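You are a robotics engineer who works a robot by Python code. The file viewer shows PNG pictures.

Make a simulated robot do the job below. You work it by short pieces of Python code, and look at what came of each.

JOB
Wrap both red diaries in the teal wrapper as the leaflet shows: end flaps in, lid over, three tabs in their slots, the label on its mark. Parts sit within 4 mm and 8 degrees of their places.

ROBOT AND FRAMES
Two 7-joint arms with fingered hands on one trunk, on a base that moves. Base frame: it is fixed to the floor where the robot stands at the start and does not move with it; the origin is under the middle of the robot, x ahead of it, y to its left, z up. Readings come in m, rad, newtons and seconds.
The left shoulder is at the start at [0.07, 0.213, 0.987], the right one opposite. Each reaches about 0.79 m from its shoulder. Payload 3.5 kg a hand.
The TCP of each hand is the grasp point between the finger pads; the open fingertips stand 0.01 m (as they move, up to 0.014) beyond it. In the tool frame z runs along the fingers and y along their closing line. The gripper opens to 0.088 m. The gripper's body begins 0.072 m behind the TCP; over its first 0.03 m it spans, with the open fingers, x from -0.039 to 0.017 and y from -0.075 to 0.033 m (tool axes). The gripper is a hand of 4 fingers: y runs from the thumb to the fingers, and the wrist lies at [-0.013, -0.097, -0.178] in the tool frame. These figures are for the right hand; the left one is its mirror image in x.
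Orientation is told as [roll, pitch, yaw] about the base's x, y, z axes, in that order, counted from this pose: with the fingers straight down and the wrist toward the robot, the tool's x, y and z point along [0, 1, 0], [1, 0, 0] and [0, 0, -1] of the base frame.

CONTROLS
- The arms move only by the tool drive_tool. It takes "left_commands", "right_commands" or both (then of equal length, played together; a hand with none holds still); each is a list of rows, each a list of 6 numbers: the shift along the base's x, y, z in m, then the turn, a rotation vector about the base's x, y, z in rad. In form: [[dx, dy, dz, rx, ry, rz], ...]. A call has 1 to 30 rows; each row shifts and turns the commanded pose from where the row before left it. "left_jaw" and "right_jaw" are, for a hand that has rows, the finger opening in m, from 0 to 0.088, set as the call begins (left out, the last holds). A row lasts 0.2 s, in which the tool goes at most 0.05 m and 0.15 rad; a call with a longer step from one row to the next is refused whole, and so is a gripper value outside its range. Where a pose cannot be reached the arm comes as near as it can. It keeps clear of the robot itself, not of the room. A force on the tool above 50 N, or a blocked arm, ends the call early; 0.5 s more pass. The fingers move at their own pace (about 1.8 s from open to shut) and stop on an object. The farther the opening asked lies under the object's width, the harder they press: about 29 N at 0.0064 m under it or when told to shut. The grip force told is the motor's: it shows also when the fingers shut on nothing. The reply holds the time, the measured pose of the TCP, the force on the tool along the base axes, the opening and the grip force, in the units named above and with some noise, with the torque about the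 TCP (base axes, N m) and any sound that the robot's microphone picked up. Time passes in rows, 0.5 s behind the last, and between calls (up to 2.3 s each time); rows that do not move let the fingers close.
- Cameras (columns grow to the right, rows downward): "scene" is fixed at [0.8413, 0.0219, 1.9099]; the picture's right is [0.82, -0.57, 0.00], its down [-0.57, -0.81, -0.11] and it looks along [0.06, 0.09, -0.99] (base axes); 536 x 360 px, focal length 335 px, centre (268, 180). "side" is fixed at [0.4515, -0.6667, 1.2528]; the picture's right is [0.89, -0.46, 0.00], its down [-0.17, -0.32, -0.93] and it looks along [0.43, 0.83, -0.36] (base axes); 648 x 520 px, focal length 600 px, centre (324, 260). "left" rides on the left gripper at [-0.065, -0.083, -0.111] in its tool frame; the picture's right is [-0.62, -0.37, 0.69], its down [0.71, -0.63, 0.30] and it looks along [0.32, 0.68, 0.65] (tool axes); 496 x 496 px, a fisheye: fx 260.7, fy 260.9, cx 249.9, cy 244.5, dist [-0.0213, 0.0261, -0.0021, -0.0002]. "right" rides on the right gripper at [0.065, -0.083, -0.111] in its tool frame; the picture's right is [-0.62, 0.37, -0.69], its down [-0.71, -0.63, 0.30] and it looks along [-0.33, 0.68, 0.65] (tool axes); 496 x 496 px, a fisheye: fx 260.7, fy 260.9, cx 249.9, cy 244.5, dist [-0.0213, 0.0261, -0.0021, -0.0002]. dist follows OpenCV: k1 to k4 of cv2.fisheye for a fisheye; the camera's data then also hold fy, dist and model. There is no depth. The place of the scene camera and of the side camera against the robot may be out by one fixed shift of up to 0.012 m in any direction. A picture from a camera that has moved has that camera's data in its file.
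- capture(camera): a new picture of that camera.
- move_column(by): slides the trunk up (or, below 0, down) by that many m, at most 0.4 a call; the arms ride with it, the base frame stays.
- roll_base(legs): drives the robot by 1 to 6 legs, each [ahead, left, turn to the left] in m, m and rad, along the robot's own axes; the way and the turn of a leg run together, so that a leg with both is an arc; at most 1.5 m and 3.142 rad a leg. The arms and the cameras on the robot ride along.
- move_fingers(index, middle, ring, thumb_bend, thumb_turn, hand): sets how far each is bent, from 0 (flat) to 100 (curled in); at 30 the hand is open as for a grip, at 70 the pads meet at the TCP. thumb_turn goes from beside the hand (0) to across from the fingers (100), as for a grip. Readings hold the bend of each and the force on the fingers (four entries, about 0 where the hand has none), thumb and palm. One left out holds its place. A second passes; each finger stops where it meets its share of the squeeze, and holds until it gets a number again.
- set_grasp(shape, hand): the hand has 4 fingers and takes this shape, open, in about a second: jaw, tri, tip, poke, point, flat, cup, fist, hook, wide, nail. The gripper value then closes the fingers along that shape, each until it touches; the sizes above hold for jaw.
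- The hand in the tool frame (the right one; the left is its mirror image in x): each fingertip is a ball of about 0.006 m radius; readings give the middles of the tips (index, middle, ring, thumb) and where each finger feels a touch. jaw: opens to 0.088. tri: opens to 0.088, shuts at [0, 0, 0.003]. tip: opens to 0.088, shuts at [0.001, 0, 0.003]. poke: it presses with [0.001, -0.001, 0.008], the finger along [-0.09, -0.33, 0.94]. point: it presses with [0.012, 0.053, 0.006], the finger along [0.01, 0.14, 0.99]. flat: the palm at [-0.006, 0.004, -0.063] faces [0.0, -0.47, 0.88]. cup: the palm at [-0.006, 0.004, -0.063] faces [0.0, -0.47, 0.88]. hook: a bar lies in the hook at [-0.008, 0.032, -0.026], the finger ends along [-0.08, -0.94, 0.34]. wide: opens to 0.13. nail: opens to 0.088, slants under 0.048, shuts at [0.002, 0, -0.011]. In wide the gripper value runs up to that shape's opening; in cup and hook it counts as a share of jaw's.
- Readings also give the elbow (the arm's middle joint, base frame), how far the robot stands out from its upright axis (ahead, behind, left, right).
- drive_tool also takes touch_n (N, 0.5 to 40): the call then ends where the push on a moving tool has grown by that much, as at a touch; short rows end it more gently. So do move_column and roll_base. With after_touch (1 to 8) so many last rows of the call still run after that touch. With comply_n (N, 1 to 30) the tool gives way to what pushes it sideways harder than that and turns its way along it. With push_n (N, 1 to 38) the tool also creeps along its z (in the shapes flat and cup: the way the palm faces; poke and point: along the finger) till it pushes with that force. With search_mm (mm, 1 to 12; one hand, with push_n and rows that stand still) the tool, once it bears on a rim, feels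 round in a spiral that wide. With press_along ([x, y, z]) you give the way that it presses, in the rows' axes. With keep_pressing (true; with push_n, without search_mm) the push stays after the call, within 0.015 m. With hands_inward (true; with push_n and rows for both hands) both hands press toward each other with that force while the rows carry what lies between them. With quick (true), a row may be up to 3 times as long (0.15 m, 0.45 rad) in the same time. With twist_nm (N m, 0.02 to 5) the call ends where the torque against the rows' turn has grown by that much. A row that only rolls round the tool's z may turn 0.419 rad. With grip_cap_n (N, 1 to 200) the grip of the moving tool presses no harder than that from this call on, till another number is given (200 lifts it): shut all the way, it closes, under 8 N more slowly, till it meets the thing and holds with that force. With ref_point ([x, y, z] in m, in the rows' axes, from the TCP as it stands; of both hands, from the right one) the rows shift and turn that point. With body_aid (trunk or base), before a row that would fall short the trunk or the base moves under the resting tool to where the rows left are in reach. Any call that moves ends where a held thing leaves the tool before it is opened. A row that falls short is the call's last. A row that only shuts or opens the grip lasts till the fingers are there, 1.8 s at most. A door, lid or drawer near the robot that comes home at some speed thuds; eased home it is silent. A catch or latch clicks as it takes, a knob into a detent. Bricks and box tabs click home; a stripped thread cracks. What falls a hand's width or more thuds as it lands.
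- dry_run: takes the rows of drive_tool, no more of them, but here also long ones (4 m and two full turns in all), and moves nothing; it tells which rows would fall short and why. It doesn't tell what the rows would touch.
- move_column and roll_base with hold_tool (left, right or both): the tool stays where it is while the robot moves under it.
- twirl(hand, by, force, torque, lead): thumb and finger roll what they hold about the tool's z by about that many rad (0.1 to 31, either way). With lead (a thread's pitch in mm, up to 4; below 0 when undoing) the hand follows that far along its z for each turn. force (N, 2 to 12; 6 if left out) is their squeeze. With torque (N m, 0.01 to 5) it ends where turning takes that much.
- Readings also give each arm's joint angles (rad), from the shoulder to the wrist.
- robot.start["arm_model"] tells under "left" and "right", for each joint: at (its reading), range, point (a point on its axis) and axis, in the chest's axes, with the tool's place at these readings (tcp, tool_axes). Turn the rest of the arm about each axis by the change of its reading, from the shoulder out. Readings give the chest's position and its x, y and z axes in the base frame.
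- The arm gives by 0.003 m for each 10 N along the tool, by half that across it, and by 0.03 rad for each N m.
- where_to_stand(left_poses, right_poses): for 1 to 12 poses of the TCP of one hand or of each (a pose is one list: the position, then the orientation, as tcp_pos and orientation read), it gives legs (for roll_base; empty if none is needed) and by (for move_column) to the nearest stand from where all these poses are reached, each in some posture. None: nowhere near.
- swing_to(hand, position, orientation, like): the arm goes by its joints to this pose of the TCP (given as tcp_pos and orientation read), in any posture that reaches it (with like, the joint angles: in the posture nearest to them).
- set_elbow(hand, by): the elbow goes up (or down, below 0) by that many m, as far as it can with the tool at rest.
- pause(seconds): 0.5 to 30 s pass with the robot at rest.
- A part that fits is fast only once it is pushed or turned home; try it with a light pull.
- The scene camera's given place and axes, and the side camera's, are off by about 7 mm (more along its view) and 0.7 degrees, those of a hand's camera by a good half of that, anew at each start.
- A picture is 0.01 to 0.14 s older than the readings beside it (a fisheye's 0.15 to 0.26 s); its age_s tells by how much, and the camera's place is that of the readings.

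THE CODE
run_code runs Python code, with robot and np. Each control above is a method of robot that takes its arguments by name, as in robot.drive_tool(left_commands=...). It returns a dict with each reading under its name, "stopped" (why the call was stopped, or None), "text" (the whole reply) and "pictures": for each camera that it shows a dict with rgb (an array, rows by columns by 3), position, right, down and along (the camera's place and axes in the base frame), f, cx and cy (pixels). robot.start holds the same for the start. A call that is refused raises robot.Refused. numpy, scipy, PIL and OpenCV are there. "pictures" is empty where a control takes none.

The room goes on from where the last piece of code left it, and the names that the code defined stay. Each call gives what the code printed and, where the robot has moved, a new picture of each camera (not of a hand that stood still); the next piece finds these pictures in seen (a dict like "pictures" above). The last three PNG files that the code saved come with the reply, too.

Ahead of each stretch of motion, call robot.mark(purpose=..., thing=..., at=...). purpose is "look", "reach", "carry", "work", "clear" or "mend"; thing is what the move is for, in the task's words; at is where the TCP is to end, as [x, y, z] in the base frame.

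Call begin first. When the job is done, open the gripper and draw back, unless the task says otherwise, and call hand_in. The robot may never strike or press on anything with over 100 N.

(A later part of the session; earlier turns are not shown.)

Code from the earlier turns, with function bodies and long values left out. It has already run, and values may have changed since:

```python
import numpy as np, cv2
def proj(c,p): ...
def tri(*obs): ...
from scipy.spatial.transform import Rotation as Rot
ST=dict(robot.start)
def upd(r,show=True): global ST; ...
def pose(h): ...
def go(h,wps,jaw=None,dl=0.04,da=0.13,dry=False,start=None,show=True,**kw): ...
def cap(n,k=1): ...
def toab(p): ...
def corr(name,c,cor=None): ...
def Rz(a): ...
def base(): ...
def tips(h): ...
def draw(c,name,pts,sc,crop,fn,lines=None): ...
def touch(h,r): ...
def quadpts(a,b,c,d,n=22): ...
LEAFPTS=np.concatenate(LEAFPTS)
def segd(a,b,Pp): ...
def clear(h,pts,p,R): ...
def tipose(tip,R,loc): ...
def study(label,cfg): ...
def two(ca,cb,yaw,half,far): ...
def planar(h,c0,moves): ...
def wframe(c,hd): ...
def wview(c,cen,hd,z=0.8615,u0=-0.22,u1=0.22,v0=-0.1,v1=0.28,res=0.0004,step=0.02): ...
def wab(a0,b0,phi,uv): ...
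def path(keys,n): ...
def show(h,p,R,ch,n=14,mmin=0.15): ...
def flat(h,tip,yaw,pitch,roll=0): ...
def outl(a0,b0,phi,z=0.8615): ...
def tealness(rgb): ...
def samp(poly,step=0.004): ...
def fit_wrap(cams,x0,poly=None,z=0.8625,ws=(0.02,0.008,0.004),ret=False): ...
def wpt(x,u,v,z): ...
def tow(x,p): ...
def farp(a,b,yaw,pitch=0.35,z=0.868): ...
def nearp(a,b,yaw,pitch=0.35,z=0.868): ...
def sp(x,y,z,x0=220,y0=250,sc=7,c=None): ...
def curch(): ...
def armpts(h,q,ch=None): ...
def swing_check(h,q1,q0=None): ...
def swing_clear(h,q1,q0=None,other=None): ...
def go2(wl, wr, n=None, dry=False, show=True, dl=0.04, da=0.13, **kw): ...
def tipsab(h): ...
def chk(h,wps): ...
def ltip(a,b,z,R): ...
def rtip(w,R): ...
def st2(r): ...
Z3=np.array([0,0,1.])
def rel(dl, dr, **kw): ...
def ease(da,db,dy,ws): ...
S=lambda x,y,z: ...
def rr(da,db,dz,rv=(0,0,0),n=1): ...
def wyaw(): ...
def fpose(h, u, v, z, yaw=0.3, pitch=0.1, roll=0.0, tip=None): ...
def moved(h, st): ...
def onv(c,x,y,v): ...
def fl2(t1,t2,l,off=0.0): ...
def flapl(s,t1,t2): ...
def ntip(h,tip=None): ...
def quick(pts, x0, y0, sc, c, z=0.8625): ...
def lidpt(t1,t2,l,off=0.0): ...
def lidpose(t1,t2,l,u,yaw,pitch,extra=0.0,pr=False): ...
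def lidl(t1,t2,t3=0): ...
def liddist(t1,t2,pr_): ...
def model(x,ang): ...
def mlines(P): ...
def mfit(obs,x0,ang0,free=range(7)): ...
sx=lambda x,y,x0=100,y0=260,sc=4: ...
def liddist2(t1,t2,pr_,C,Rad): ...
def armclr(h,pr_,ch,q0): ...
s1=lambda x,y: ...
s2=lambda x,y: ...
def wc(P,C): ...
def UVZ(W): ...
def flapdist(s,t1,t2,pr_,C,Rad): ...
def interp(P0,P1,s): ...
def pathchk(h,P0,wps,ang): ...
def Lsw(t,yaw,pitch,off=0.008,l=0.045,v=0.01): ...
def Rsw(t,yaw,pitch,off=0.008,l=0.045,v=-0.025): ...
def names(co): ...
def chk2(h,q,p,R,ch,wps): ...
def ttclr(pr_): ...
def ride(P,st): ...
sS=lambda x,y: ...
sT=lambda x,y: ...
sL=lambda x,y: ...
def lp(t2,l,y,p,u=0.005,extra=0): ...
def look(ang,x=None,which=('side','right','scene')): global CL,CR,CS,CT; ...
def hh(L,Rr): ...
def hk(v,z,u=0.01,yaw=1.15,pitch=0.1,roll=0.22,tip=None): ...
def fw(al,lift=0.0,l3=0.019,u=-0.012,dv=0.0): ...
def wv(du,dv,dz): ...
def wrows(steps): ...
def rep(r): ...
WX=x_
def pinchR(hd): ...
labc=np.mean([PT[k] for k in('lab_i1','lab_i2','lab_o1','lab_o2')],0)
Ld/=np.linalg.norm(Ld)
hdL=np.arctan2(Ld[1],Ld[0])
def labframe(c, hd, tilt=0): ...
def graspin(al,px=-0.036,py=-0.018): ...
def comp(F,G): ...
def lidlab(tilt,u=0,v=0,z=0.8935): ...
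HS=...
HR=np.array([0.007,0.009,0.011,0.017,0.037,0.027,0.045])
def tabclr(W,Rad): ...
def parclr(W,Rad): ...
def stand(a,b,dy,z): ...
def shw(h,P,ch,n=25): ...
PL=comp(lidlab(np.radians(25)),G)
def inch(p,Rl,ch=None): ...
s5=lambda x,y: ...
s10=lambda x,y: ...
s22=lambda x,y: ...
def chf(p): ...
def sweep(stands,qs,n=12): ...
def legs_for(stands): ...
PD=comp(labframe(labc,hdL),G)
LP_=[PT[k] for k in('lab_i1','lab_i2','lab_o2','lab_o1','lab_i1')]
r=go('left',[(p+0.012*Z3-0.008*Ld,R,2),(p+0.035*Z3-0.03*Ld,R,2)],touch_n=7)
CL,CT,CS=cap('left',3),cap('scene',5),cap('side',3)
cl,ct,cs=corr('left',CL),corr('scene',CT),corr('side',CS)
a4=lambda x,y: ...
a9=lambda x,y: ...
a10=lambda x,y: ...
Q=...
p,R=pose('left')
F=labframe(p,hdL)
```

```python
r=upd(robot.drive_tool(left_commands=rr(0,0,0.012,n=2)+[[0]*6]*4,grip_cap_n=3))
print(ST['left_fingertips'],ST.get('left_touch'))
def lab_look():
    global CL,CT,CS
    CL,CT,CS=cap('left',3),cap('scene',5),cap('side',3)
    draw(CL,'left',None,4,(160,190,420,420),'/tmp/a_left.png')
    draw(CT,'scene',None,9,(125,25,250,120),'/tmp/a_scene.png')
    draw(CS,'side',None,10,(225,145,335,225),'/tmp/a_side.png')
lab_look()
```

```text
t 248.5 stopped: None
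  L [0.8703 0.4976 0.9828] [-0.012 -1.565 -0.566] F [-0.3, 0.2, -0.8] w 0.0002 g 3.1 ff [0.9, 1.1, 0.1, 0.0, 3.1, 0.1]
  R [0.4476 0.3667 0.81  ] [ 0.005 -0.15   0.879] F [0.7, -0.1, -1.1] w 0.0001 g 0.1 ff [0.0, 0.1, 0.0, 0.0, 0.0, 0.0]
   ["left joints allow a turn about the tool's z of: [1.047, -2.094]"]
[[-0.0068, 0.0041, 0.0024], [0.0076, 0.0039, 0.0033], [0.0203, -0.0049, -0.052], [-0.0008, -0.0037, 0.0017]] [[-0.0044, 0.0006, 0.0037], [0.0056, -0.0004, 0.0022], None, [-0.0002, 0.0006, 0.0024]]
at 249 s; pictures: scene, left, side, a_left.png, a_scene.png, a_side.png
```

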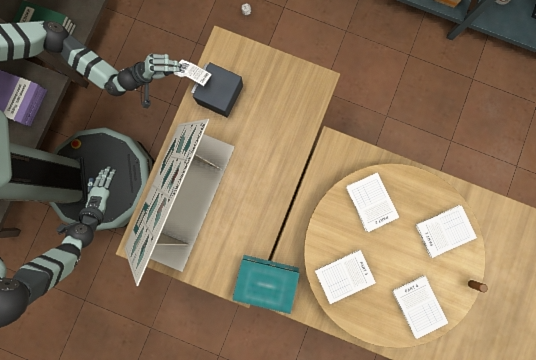

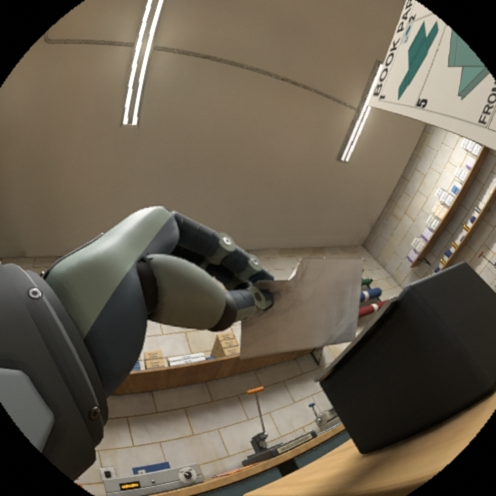

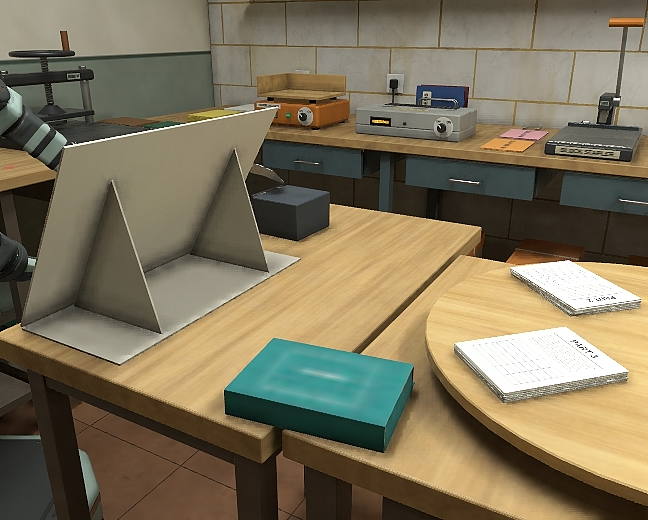

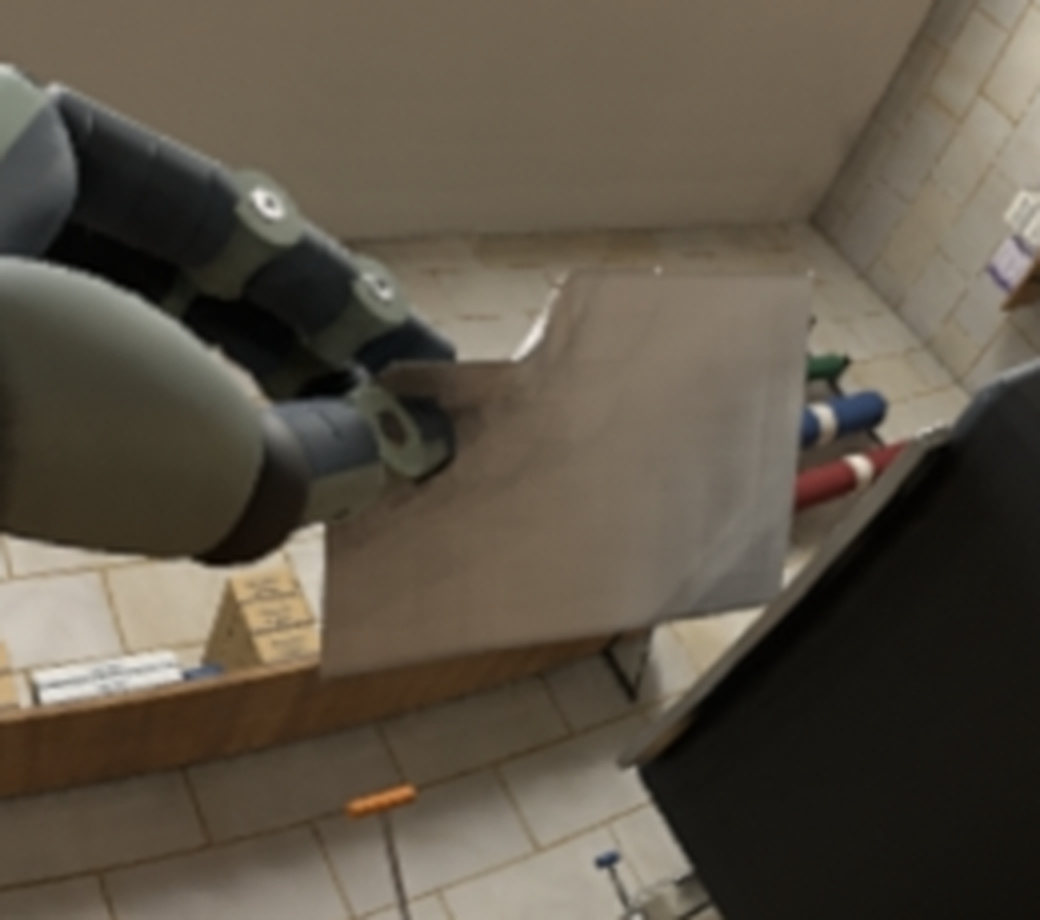

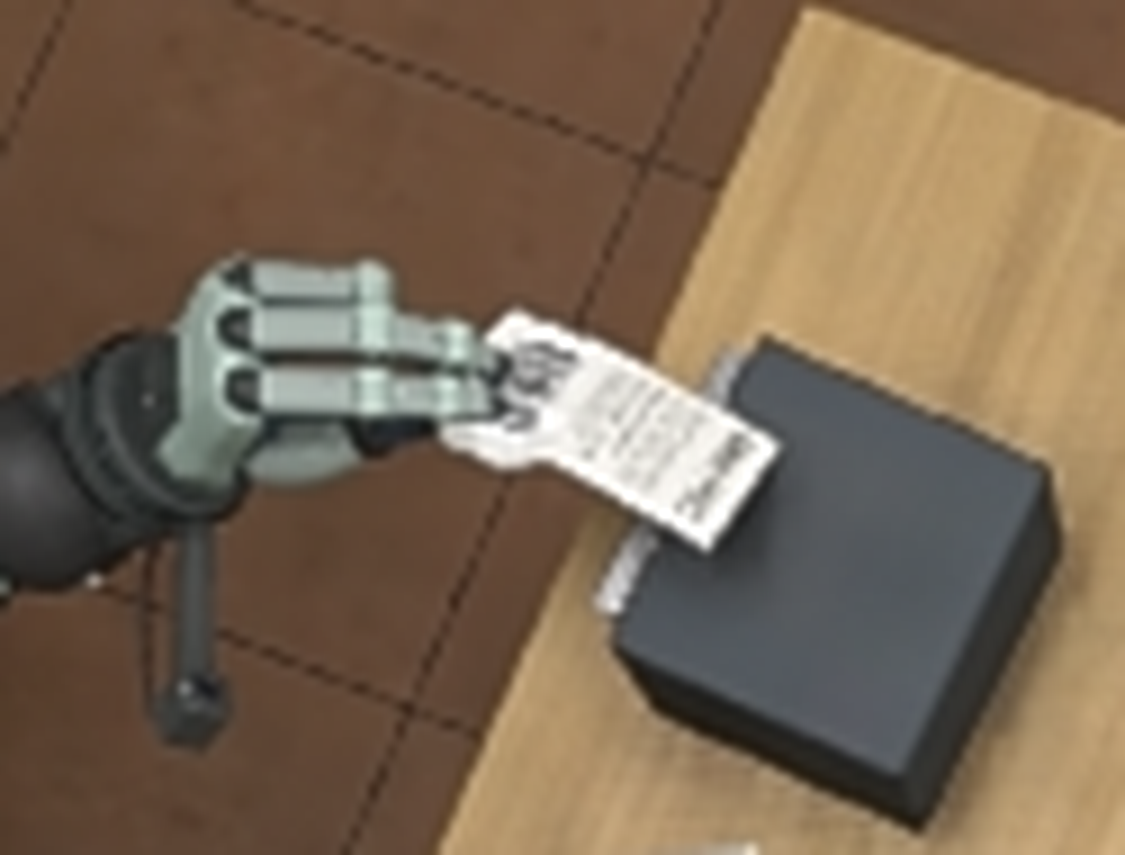

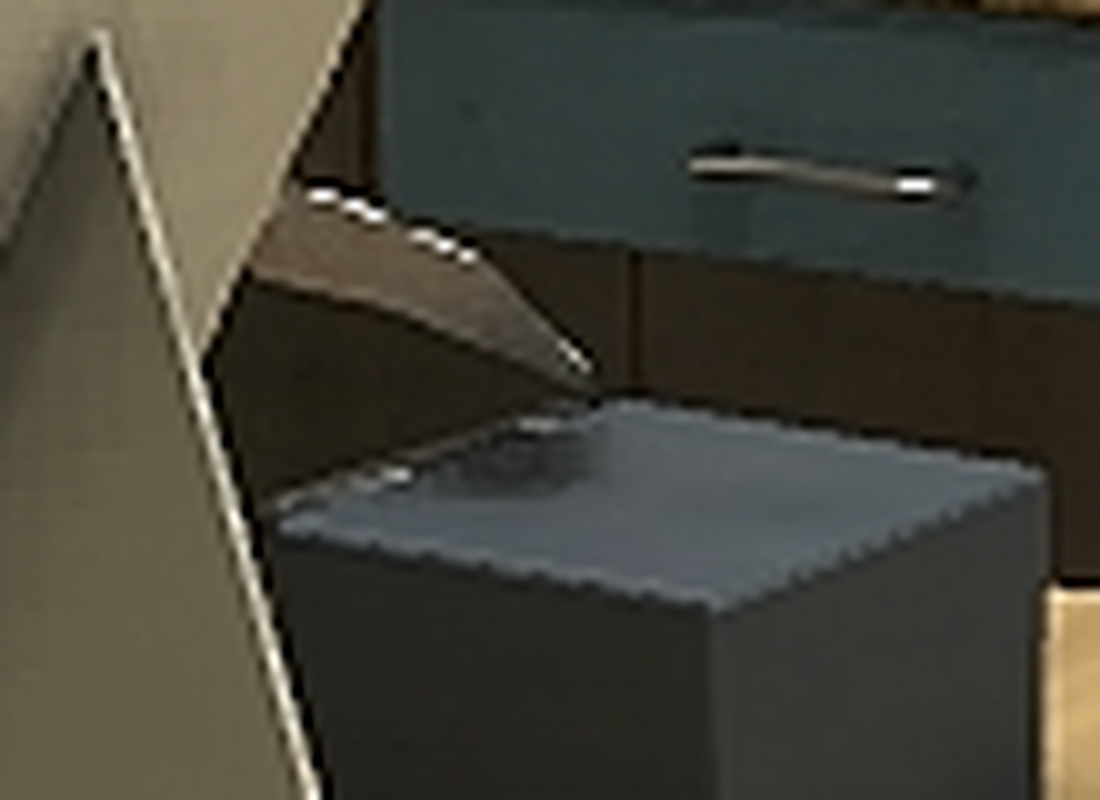

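```python
cl,ct,cs=corr('left',CL),corr('scene',CT),corr('side',CS)
Q={'o1':tri((cl,*a4(320,676)),(ct,*a9(518,309))),'o2':tri((cl,*a4(360,366)),(ct,*a9(438,436))),'k1':tri((cl,*a4(520,360)),(ct,*a9(505,470))),'k2':tri((cl,*a4(567,273)),(ct,*a9(552,463))),'i2':tri((cl,*a4(811,276)),(ct,*a9(706,552)),(cs,*a10(478,258))),'i1':tri((cl,*a4(779,603)),(ct,*a9(783,443)),(cs,*a10(612,403)))}
p,R=pose('left');QT={k:R.T@(v[0]-p) for k,v in Q.items()}
for k,v in Q.items(): print(k,v[1],QT[k].round(4))
print('edge',np.linalg.norm(QT['i1']-QT['i2']),'left side',np.linalg.norm(QT['i1']-QT['o1']),'k2-i2',np.linalg.norm(QT['k2']-QT['i2']))
def mainframe(QT):
    y=QT['i1']-QT['i2'];y/=np.linalg.norm(y);x=(QT['i1']-QT['o1'])+(QT['i2']-QT['k2']);x-=y*(x@y);x/=np.linalg.norm(x)
    return (QT['i1']+QT['i2'])/2,np.stack([x,y,np.cross(x,y)],1)
ME=mainframe(QT);print(ME[0].round(4),ME[1].round(2),{k:(ME[1].T@(v-ME[0])).round(3).tolist() for k,v in QT.items()})
def handfor(tilt,h=0.0,roll=0.0,u=0.0465,v=-0.0005,dyaw=0.0):
    Rw=Rz(wyaw()-np.pi/2+dyaw)@Rot.from_euler('y',tilt).as_matrix()@Rot.from_euler('x',roll).as_matrix();e=wpt(WX,u,v,0.8935+h)
    Rh=Rw@ME[1].T;return e-Rh@ME[0],Rh
for t in (20,28,35,42):
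    P=handfor(np.radians(t));W=P[0]+HS@P[1].T
    print(t,'table',tabclr(W,HR).round(3),'parcel',parclr(W,HR).round(3)[:5],'wrist',np.r_[toab(W[-1]),W[-1][2]].round(3),'leaf %.3f'%(np.linalg.norm(W[:,None]-LEAFPTS[None],axis=2).min(1)-HR).min(),'tcp',UVZ([P[0]]).round(3))
    shw('left',P,stand(-0.48,0.1,-0.2,1.12),15)
```

```text
o1 [0.0008, 0.0008] [ 0.0392 -0.0246  0.0066]
o2 [0.0006, 0.0006] [-0.0095 -0.0073 -0.0167]
k1 [0.0006, 0.0006] [-0.0203 -0.0102  0.004 ]
k2 [0.0001, 0.0001] [-0.0269  0.0087  0.0237]
i2 [0.0016, 0.0016, 0.002] [-0.0529  0.0007  0.0695]
i1 [0.0009, 0.0016, 0.0017] [-0.0034 -0.0389  0.0883]
edge 0.06613844366008245 left side 0.09321108622384904 k2-i2 0.0532282511223322
[-0.0282 -0.0191  0.0789] [[-0.46  0.75  0.48]
 [-0.16 -0.6   0.78]
 [ 0.87  0.28  0.4 ]] {'o1': [-0.093, 0.033, -0.001], 'o2': [-0.094, -0.02, -0.02], 'k1': [-0.07, -0.021, -0.019], 'k2': [-0.053, -0.031, 0.001], 'i2': [-0.0, -0.033, -0.0], 'i1': [-0.0, 0.033, -0.0]}
20 table [ 0.047  0.04   0.031  0.012 -0.028 -0.027 -0.045] parcel [ 0.014  0.008 -0.002 -0.003  0.037] wrist [0.043 0.184 0.838] leaf 0.029 tcp [[-0.034  0.012  0.92 ]]
28 table [ 0.057  0.054  0.048  0.033  0.001 -0.027 -0.03 ] parcel [0.025 0.021 0.015 0.005 0.038] wrist [0.042 0.189 0.876] leaf 0.024 tcp [[-0.03   0.012  0.931]]
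   m 0.56 [ 0.97  0.58  1.54  1.3  -0.75 -0.81 -2.45] elb [-0.13  0.39  0.97] d 0.49
35 table [ 0.066  0.065  0.062  0.051  0.027 -0.027  0.003] parcel [0.034 0.032 0.03  0.02  0.042] wrist [0.042 0.189 0.909] leaf 0.030 tcp [[-0.025  0.012  0.94 ]]
   m 0.32 [ 1.34  0.52  0.91  1.3  -1.14 -0.5  -2.16] elb [-0.09  0.37  1.04] d 0.48
42 table [ 0.075  0.076  0.076  0.069  0.052 -0.012  0.036] parcel [0.042 0.043 0.044 0.036 0.051] wrist [0.043 0.186 0.942] leaf 0.039 tcp [[-0.018  0.012  0.948]]
   m 0.19 [ 1.59  0.41  0.53  1.34 -1.28 -0.27 -2.03] elb [-0.08  0.34  1.1 ] d 0.46
   m 0.53 [ 1.46  0.57  0.9   1.43 -0.94 -0.46 -2.22] elb [-0.09  0.38  1.07] d 0.46
at 249 s; pictures: none, as the robot has not moved
```

```python
Dl=np.radians(-12)
PB=(PD[0]+0.010*Z3+0.001*Ld,Rz(Dl)@PD[1])
W=PB[0]+HS@PB[1].T;print(tabclr(W,HR).round(3))
robot.mark(purpose='mend',thing='label, twisted in the pinch: lay it back on the dispenser',at=[float(x) for x in PB[0]])
r=go('left',[(PB[0]+0.032*Z3,PB[1],4),(PB[0],PB[1],4)])
r=upd(robot.drive_tool(left_commands=[[0]*6],left_jaw=0.04))
print(ST['left_fingertips'],ST.get('left_touch'))
lab_look()
```

```text
[0.07  0.064 0.055 0.047 0.053 0.035 0.094]
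t 250.5 stopped: None
  L [0.887  0.4714 0.9449] [ 1.857 -1.569 -2.644] F [-0.4, 1.3, -0.1] w 0.0002 g 3.0 ff [1.0, 1.2, 0.0, 0.0, 2.6, 0.0]
  R [0.4476 0.3666 0.81  ] [ 0.005 -0.15   0.879] F [-0.3, 0.1, 0.0] w 0.0001 g 0.1 ff [0.0, 0.0, 0.0, 0.1, 0.0, 0.0]
   ["left joints allow a turn about the tool's z of: [2.793, -2.443]"]
t 252.9 stopped: None
  L [0.8871 0.4713 0.9449] [ 1.375 -1.57  -2.161] F [-0.3, -0.8, -0.5] w 0.0407 g 0.0 ff [0.0, 0.0, 0.0, 0.1, 0.8, 0.0]
  R [0.4476 0.3666 0.81  ] [ 0.005 -0.15   0.879] F [-0.8, -0.4, 0.3] w 0.0001 g 0.0 ff [0.1, 0.1, 0.0, 0.0, 0.1, 0.0]
   ["left joints allow a turn about the tool's z of: [2.793, -2.443]"]
[[-0.0069, 0.026, 0.0035], [0.0073, 0.0259, 0.003], [0.0209, -0.0056, -0.0463], [-0.0004, -0.0245, 0.002]] [None, None, None, [0.0041, -0.0245, -0.0071]]
at 253 s; pictures: scene, left, side, a_left.png, a_scene.png, a_side.png
```

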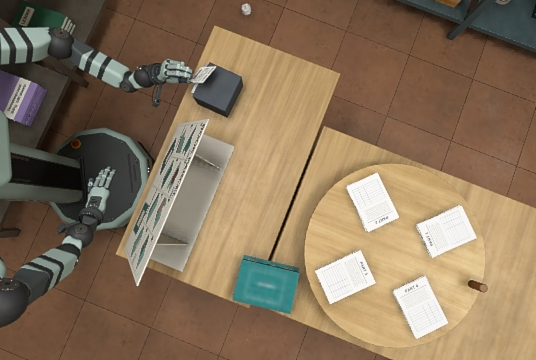

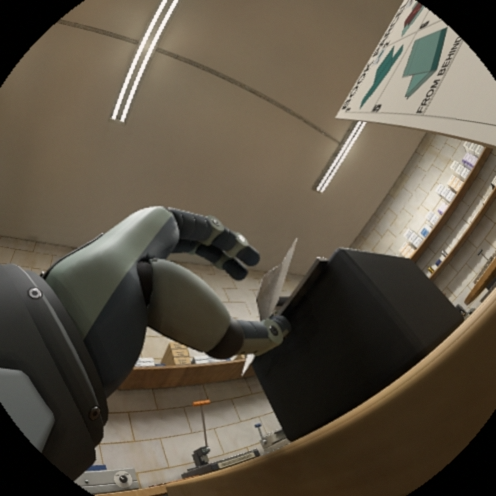

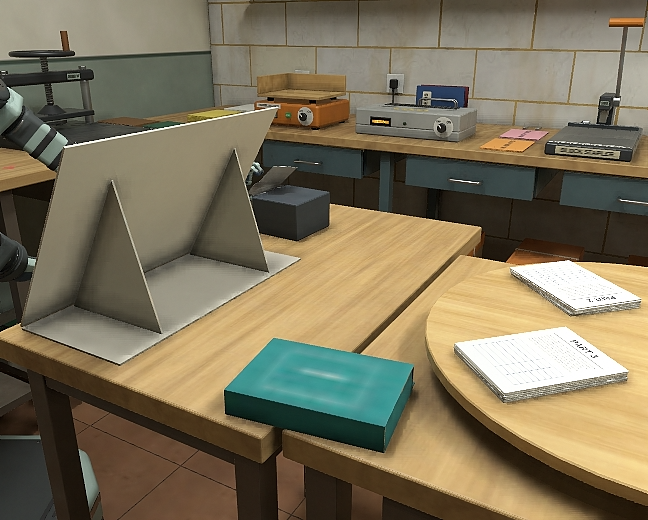

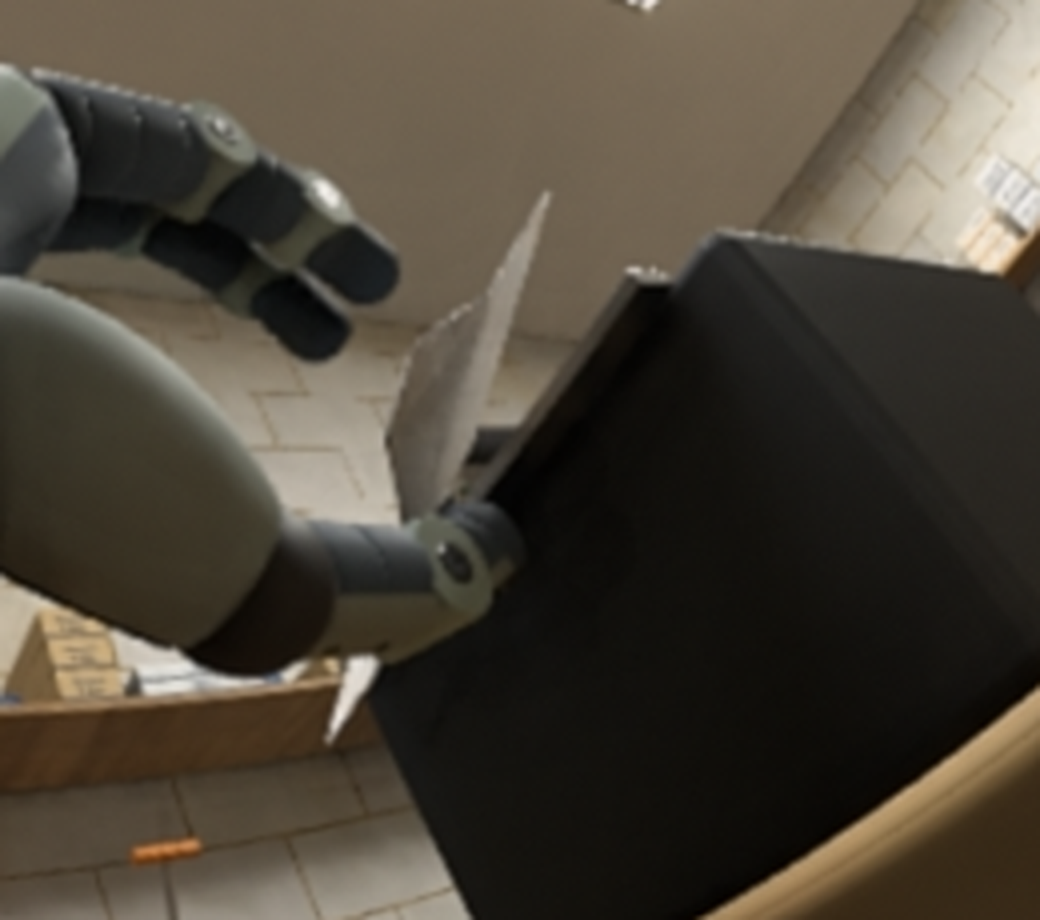

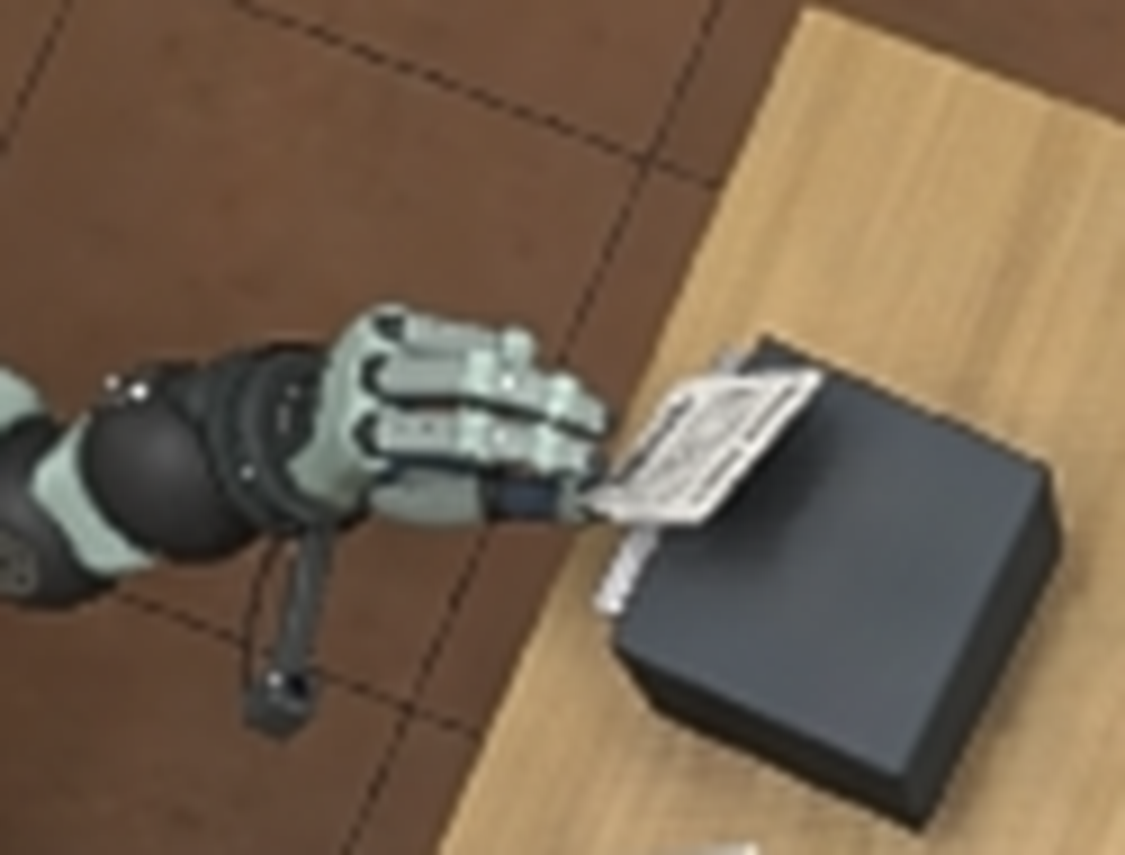

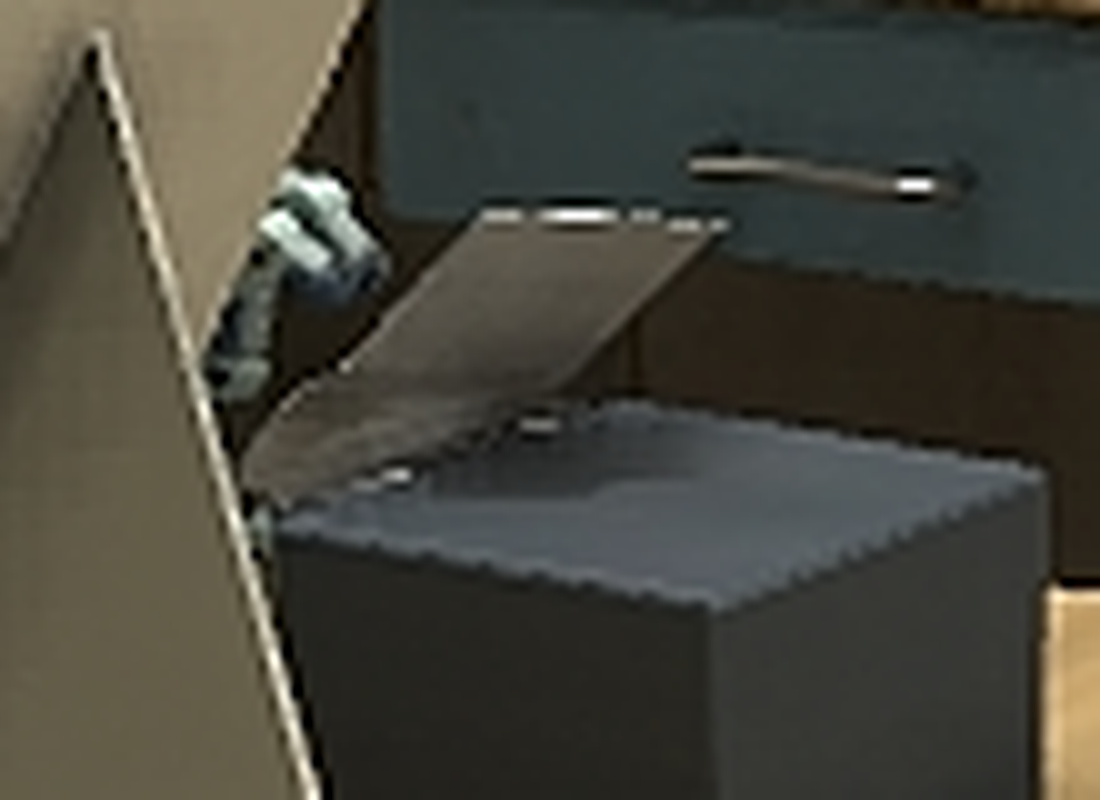

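```python
cl,ct,cs=corr('left',CL),corr('scene',CT),corr('side',CS)
p,R=pose('left')
Q={'i2':tri((ct,*a9(697,525)),(cs,*a10(480,215))),'i1':tri((ct,*a9(824,369)),(cs,*a10(732,222))),'r2':tri((ct,*a9(612,518)),(cs,*a10(345,370))),'r1':tri((ct,*a9(583,500)),(cs,*a10(290,395)))}
FB=labframe(labc,hdL)
for k,v in Q.items(): print(k,v[1],'box',(FB[1].T@(v[0]-FB[0])).round(4),'tool',(R.T@(v[0]-p)).round(4),'left px',((proj(cl,v[0])+0.5-[160,190])*4).round())
print('tcp',(FB[1].T@(p-FB[0])).round(4),'thumb',(FB[1].T@(tips('left')[3]-FB[0])).round(4))
CL=cap('left',4);draw(CL,'left',[p+R@np.array([0.0041,-0.0245,-0.0071])],8,(210,225,335,390),'/tmp/a_left.png')
CR=cap('right',3);draw(CR,'right',None,8,(340,140,460,260),'/tmp/a_right.png')
```

```text
i2 [0.0004, 0.0004] box [ 0.0153 -0.0264  0.0575] tool [-0.0274  0.0478  0.0471] left px [539. 174.]
i1 [0.001, 0.001] box [0.0264 0.0412 0.045 ] tool [0.035  0.0353 0.0756] left px [454. 445.]
r2 [0.0007, 0.0007] box [-0.0225 -0.0255  0.0211] tool [-0.0166  0.0114  0.0109] left px [473. 288.]
r1 [0.0005, 0.0005] box [-0.038  -0.0226  0.013 ] tool [-0.0098  0.0034 -0.0032] left px [406. 334.]
tcp [-0.0374 -0.0123  0.0097] thumb [-0.0354 -0.0121 -0.0148]
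at 253 s; pictures: a_left.png, a_right.png
```

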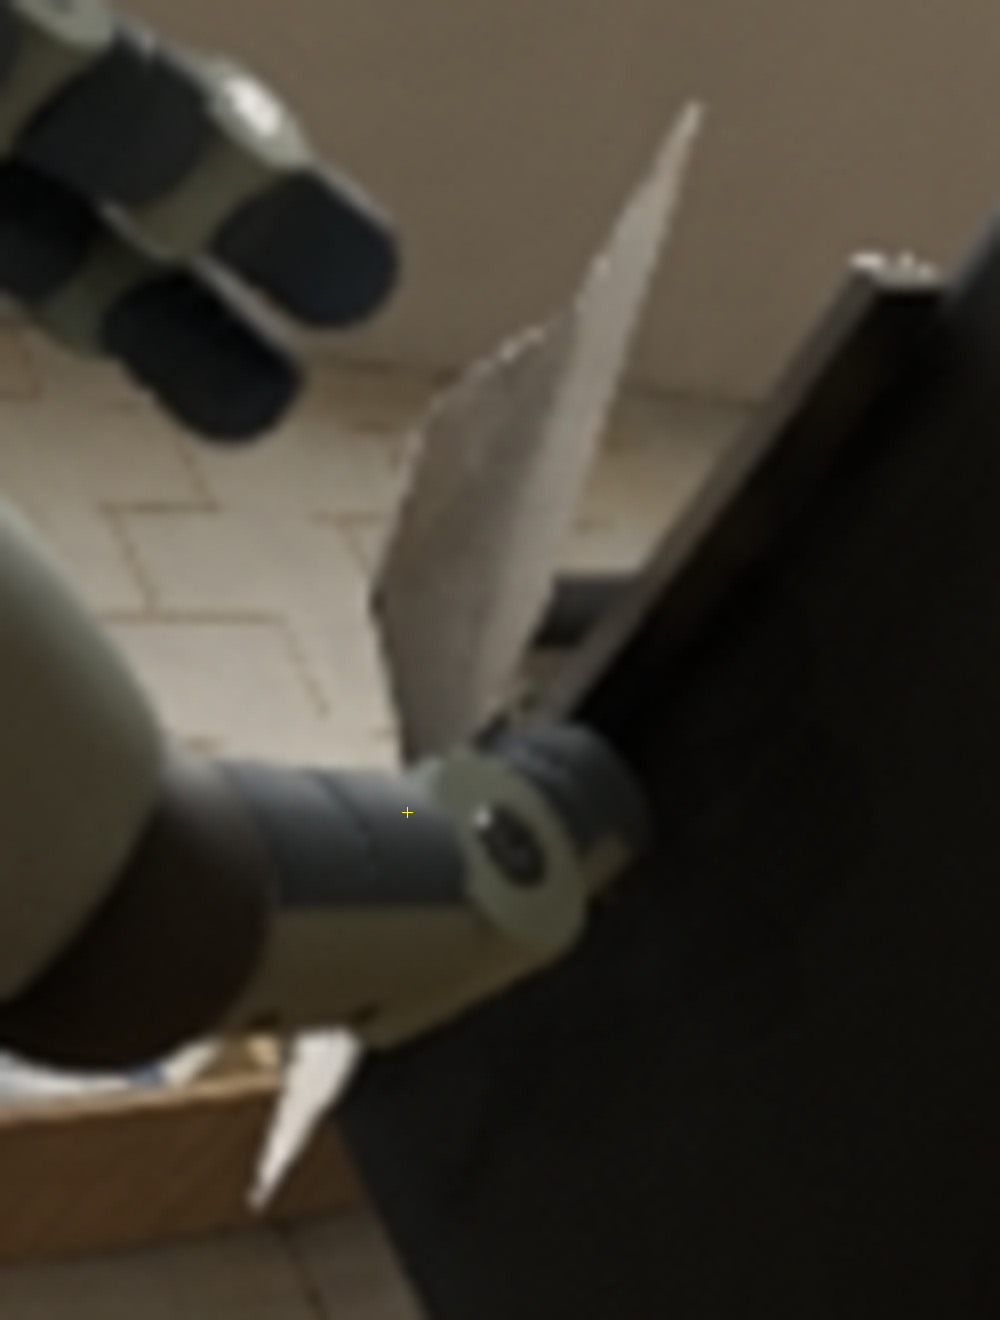

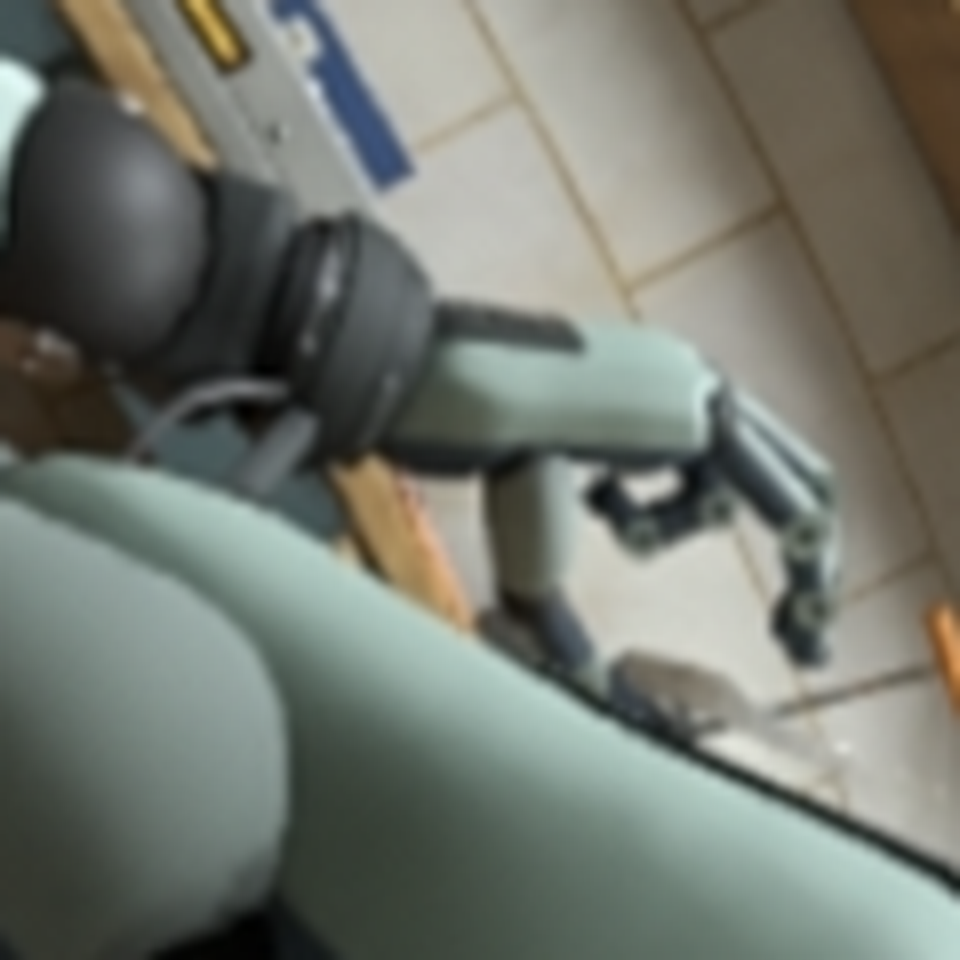

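```python
r=upd(robot.drive_tool(left_commands=rr(0,0,0.011,n=4)+[[0]*6]))
print(ST['left_fingertips'],ST.get('left_touch'),r.get('left_touch'))
lab_look()
CR=cap('right',3)
```

```text
t 254.3 stopped: None
  L [0.887  0.4718 0.956 ] [ 1.113 -1.569 -1.899] F [0.3, -0.1, 0.3] w 0.0403 g 0.0 ff [0.0, 0.0, 0.0, 0.0, 0.9, 0.0]
  R [0.4476 0.3667 0.81  ] [ 0.005 -0.15   0.879] F [0.1, -0.1, 0.0] w 0.0001 g 0.2 ff [0.0, 0.1, 0.0, 0.1, 0.0, 0.0]
   ["left joints allow a turn about the tool's z of: [2.793, -2.443]"]
[[-0.0069, 0.026, 0.0035], [0.0073, 0.0259, 0.003], [0.0209, -0.0056, -0.0463], [-0.0004, -0.0272, 0.0029]] [None, None, None, [0.0037, -0.0253, -0.0057]] [None, None, None, [0.0037, -0.0253, -0.0057]]
at 255 s; pictures: scene, left, side, a_left.png, a_scene.png, a_side.png
```

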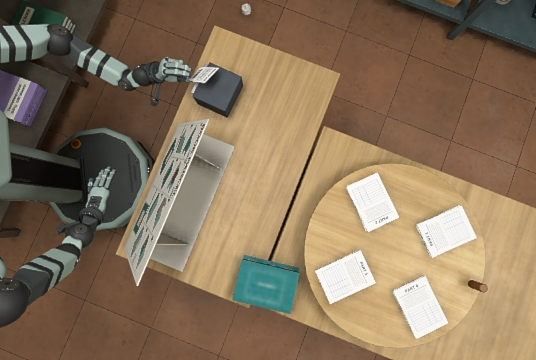

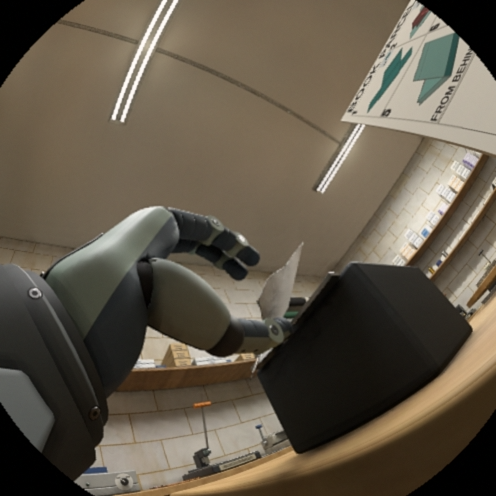

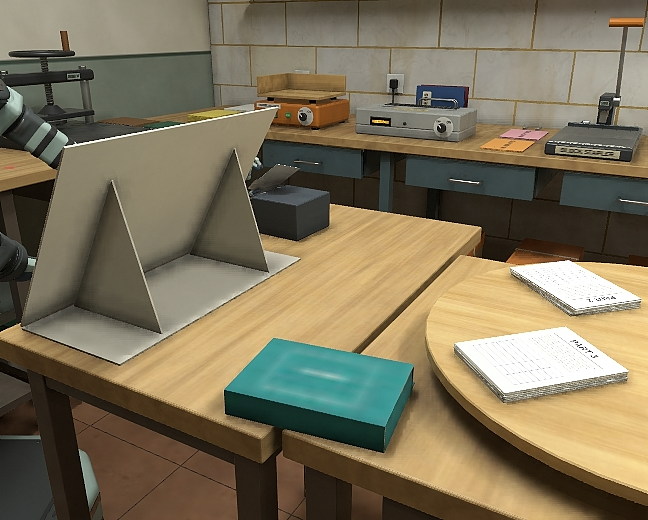

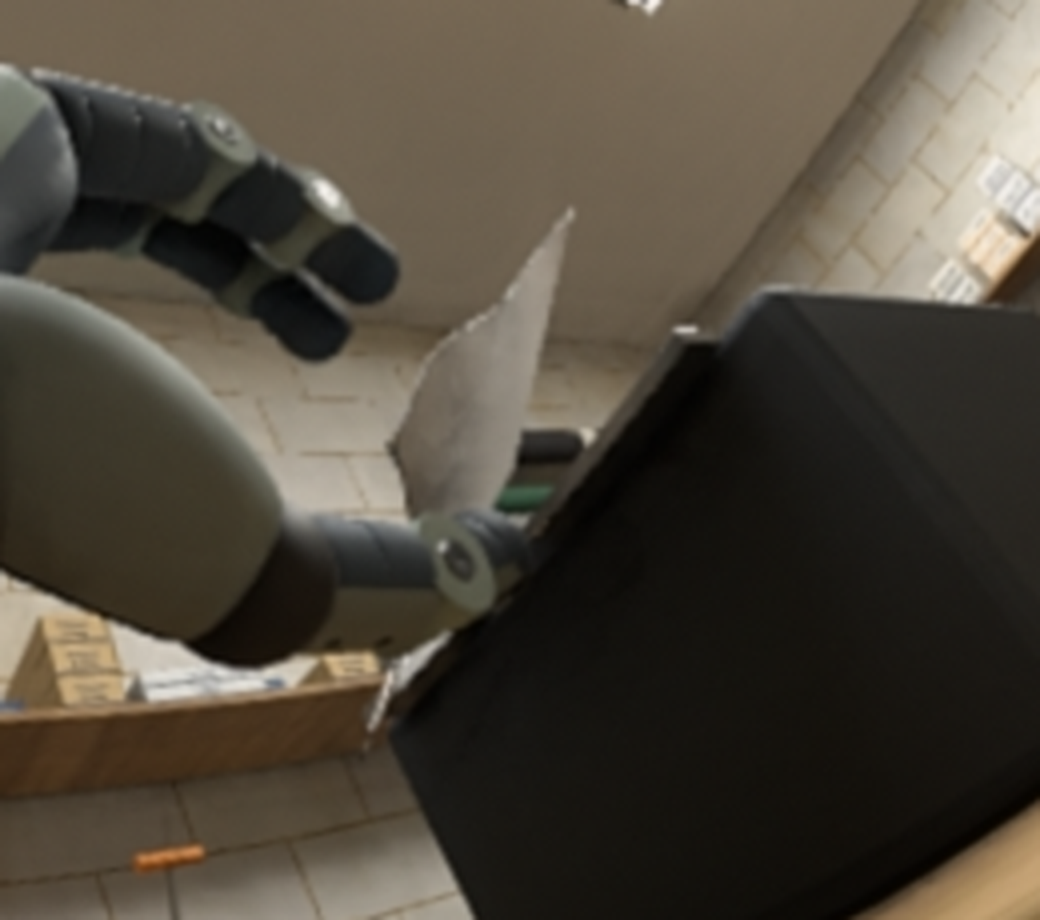

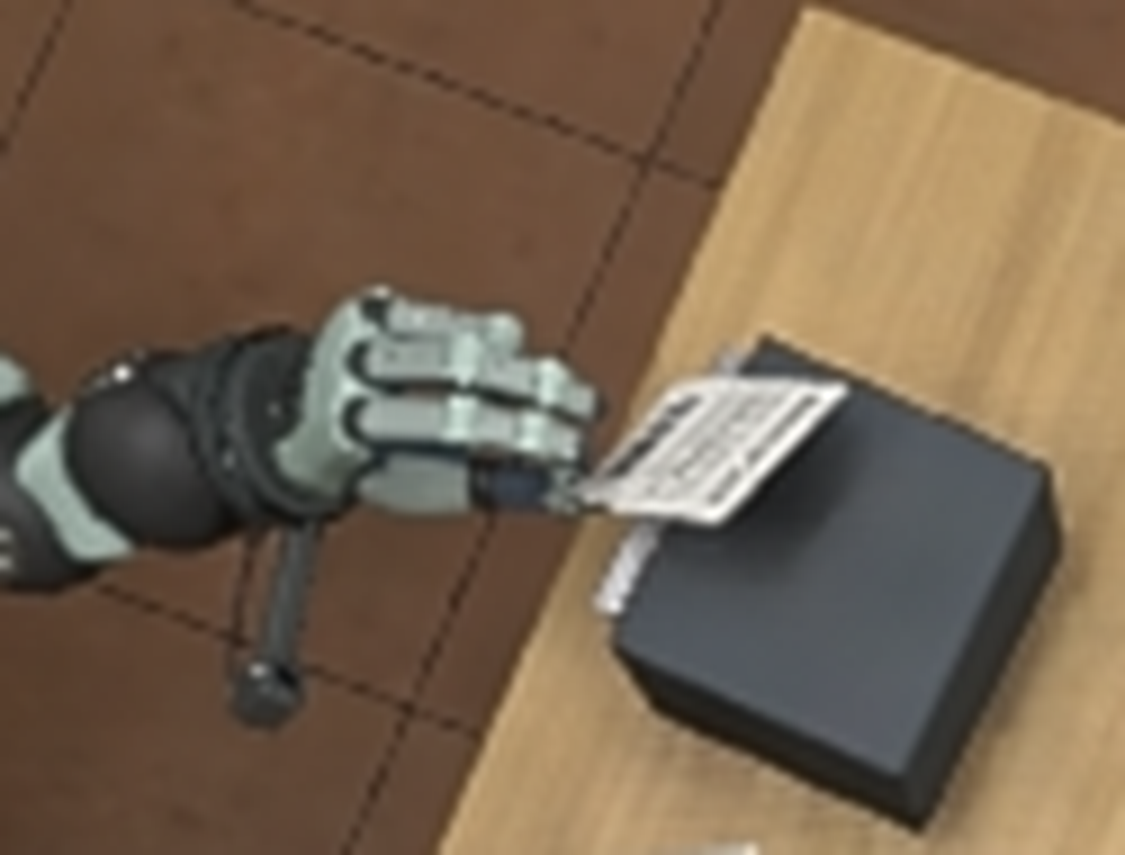

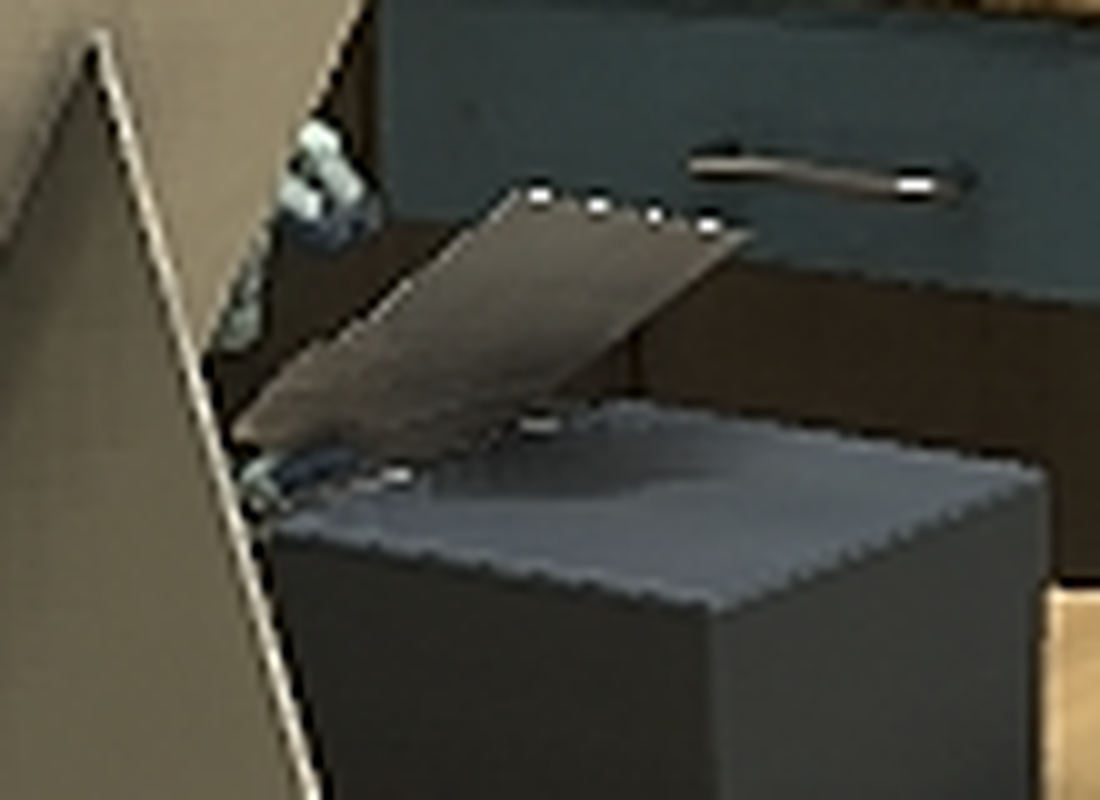

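```python
cl,ct,cs=corr('left',CL),corr('scene',CT),corr('side',CS)
p,R=pose('left')
Q={'i2':tri((ct,*a9(718,525)),(cs,*a10(518,190)),(cl,*a4(573,208))),'i1':tri((ct,*a9(850,384)),(cs,*a10(755,235))),'k2':tri((ct,*a9(630,515)),(cs,*a10(355,322)),(cl,*a4(487,312))),'o2':tri((cl,*a4(388,447)),(cs,*a10(232,436))),'o1':tri((cl,*a4(365,750)),(ct,*a9(680,378)))}
for k,v in Q.items(): print(k,v[1],'box',(FB[1].T@(v[0]-FB[0])).round(4),'tool',(R.T@(v[0]-p)).round(4))
QT={k:R.T@(v[0]-p) for k,v in Q.items()}
ME=mainframe(QT);print(ME[0].round(4),ME[1].round(2),{k:(ME[1].T@(v-ME[0])).round(3).tolist() for k,v in QT.items()},np.linalg.norm(QT['i1']-QT['i2']))
HO=np.array([[0,-0.027,0.003],[0,-0.026,-0.017],[0,-0.027,-0.042],[-0.005,-0.03,-0.07],[0.008,-0.058,-0.125],[-0.068,-0.088,-0.116],[0.013,-0.097,-0.178]])
print('thumb in label frame',(ME[1].T@(HO[0]-ME[0])).round(4))
for t in (8,12,16,20,25):
    P=handfor(np.radians(t));W=P[0]+HO@P[1].T
    print(t,'table',tabclr(W,HR).round(3),'parcel',parclr(W,HR).round(3)[:5],'wrist',np.r_[toab(W[-1]),W[-1][2]].round(3),'leaf %.3f'%(np.linalg.norm(W[:,None]-LEAFPTS[None],axis=2).min(1)-HR).min(),'o1,o2 z',[(P[0]+P[1]@QT[k])[2].round(4) for k in('o1','o2')])
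shw('left',handfor(np.radians(16)),stand(-0.48,0.1,-0.2,1.12),15)
```

```text
i2 [0.0009, 0.0003, 0.0007] box [ 0.0228 -0.0242  0.0627] tool [-0.0275  0.042   0.0553]
i1 [0.0003, 0.0003] box [0.0345 0.0401 0.0434] tool [0.0315 0.0226 0.0836]
k2 [0.003, 0.0018, 0.0021] box [-0.018  -0.0238  0.0302] tool [-0.0164  0.0094  0.0161]
o2 [0.0003, 0.0003] box [-0.0534 -0.0237  0.0023] tool [-0.0072 -0.0185 -0.018 ]
o1 [0.0015, 0.0015] box [-0.0354  0.0365 -0.0139] tool [ 0.0462 -0.0347  0.0152]
[0.002  0.0323 0.0694] [[-0.16  0.86  0.48]
 [ 0.62 -0.28  0.73]
 [ 0.76  0.41 -0.49]] {'i2': [0.0, -0.034, 0.0], 'i1': [0.0, 0.034, -0.0], 'k2': [-0.052, -0.032, 0.001], 'o2': [-0.097, -0.03, 0.002], 'o1': [-0.09, 0.035, -0.001]} 0.06815152422197185
thumb in label frame [-0.0875 -0.0124 -0.0113]
8 table [0.027 0.037 0.049 0.056 0.057 0.023 0.058] parcel [-0.006  0.005  0.017  0.023  0.052] wrist [-0.017  0.174  0.964] leaf 0.095 o1,o2 z [np.float64(0.9051), np.float64(0.9089)]
12 table [0.033 0.044 0.058 0.065 0.071 0.034 0.077] parcel [0.    0.012 0.025 0.033 0.059] wrist [-0.016  0.168  0.983] leaf 0.101 o1,o2 z [np.float64(0.9114), np.float64(0.9155)]
16 table [0.039 0.051 0.066 0.075 0.084 0.045 0.095] parcel [0.006 0.019 0.033 0.042 0.067] wrist [-0.015  0.162  1.001] leaf 0.104 o1,o2 z [np.float64(0.9175), np.float64(0.9221)]
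20 table [0.045 0.058 0.073 0.084 0.097 0.058 0.112] parcel [0.012 0.025 0.041 0.051 0.075] wrist [-0.014  0.154  1.018] leaf 0.102 o1,o2 z [np.float64(0.9235), np.float64(0.9285)]
25 table [0.052 0.066 0.083 0.095 0.113 0.073 0.133] parcel [0.02  0.034 0.05  0.062 0.086] wrist [-0.012  0.142  1.039] leaf 0.101 o1,o2 z [np.float64(0.9309), np.float64(0.9362)]
   m 0.67 [ 1.85  0.55  0.68  1.84 -0.53  0.12 -2.03] elb [-0.09  0.38  1.17] d 0.40
   m 0.66 [ 1.64  0.7   1.03  1.86 -0.26  0.08 -2.18] elb [-0.1   0.41  1.12] d 0.40
at 255 s; pictures: none, as the robot has not moved
```

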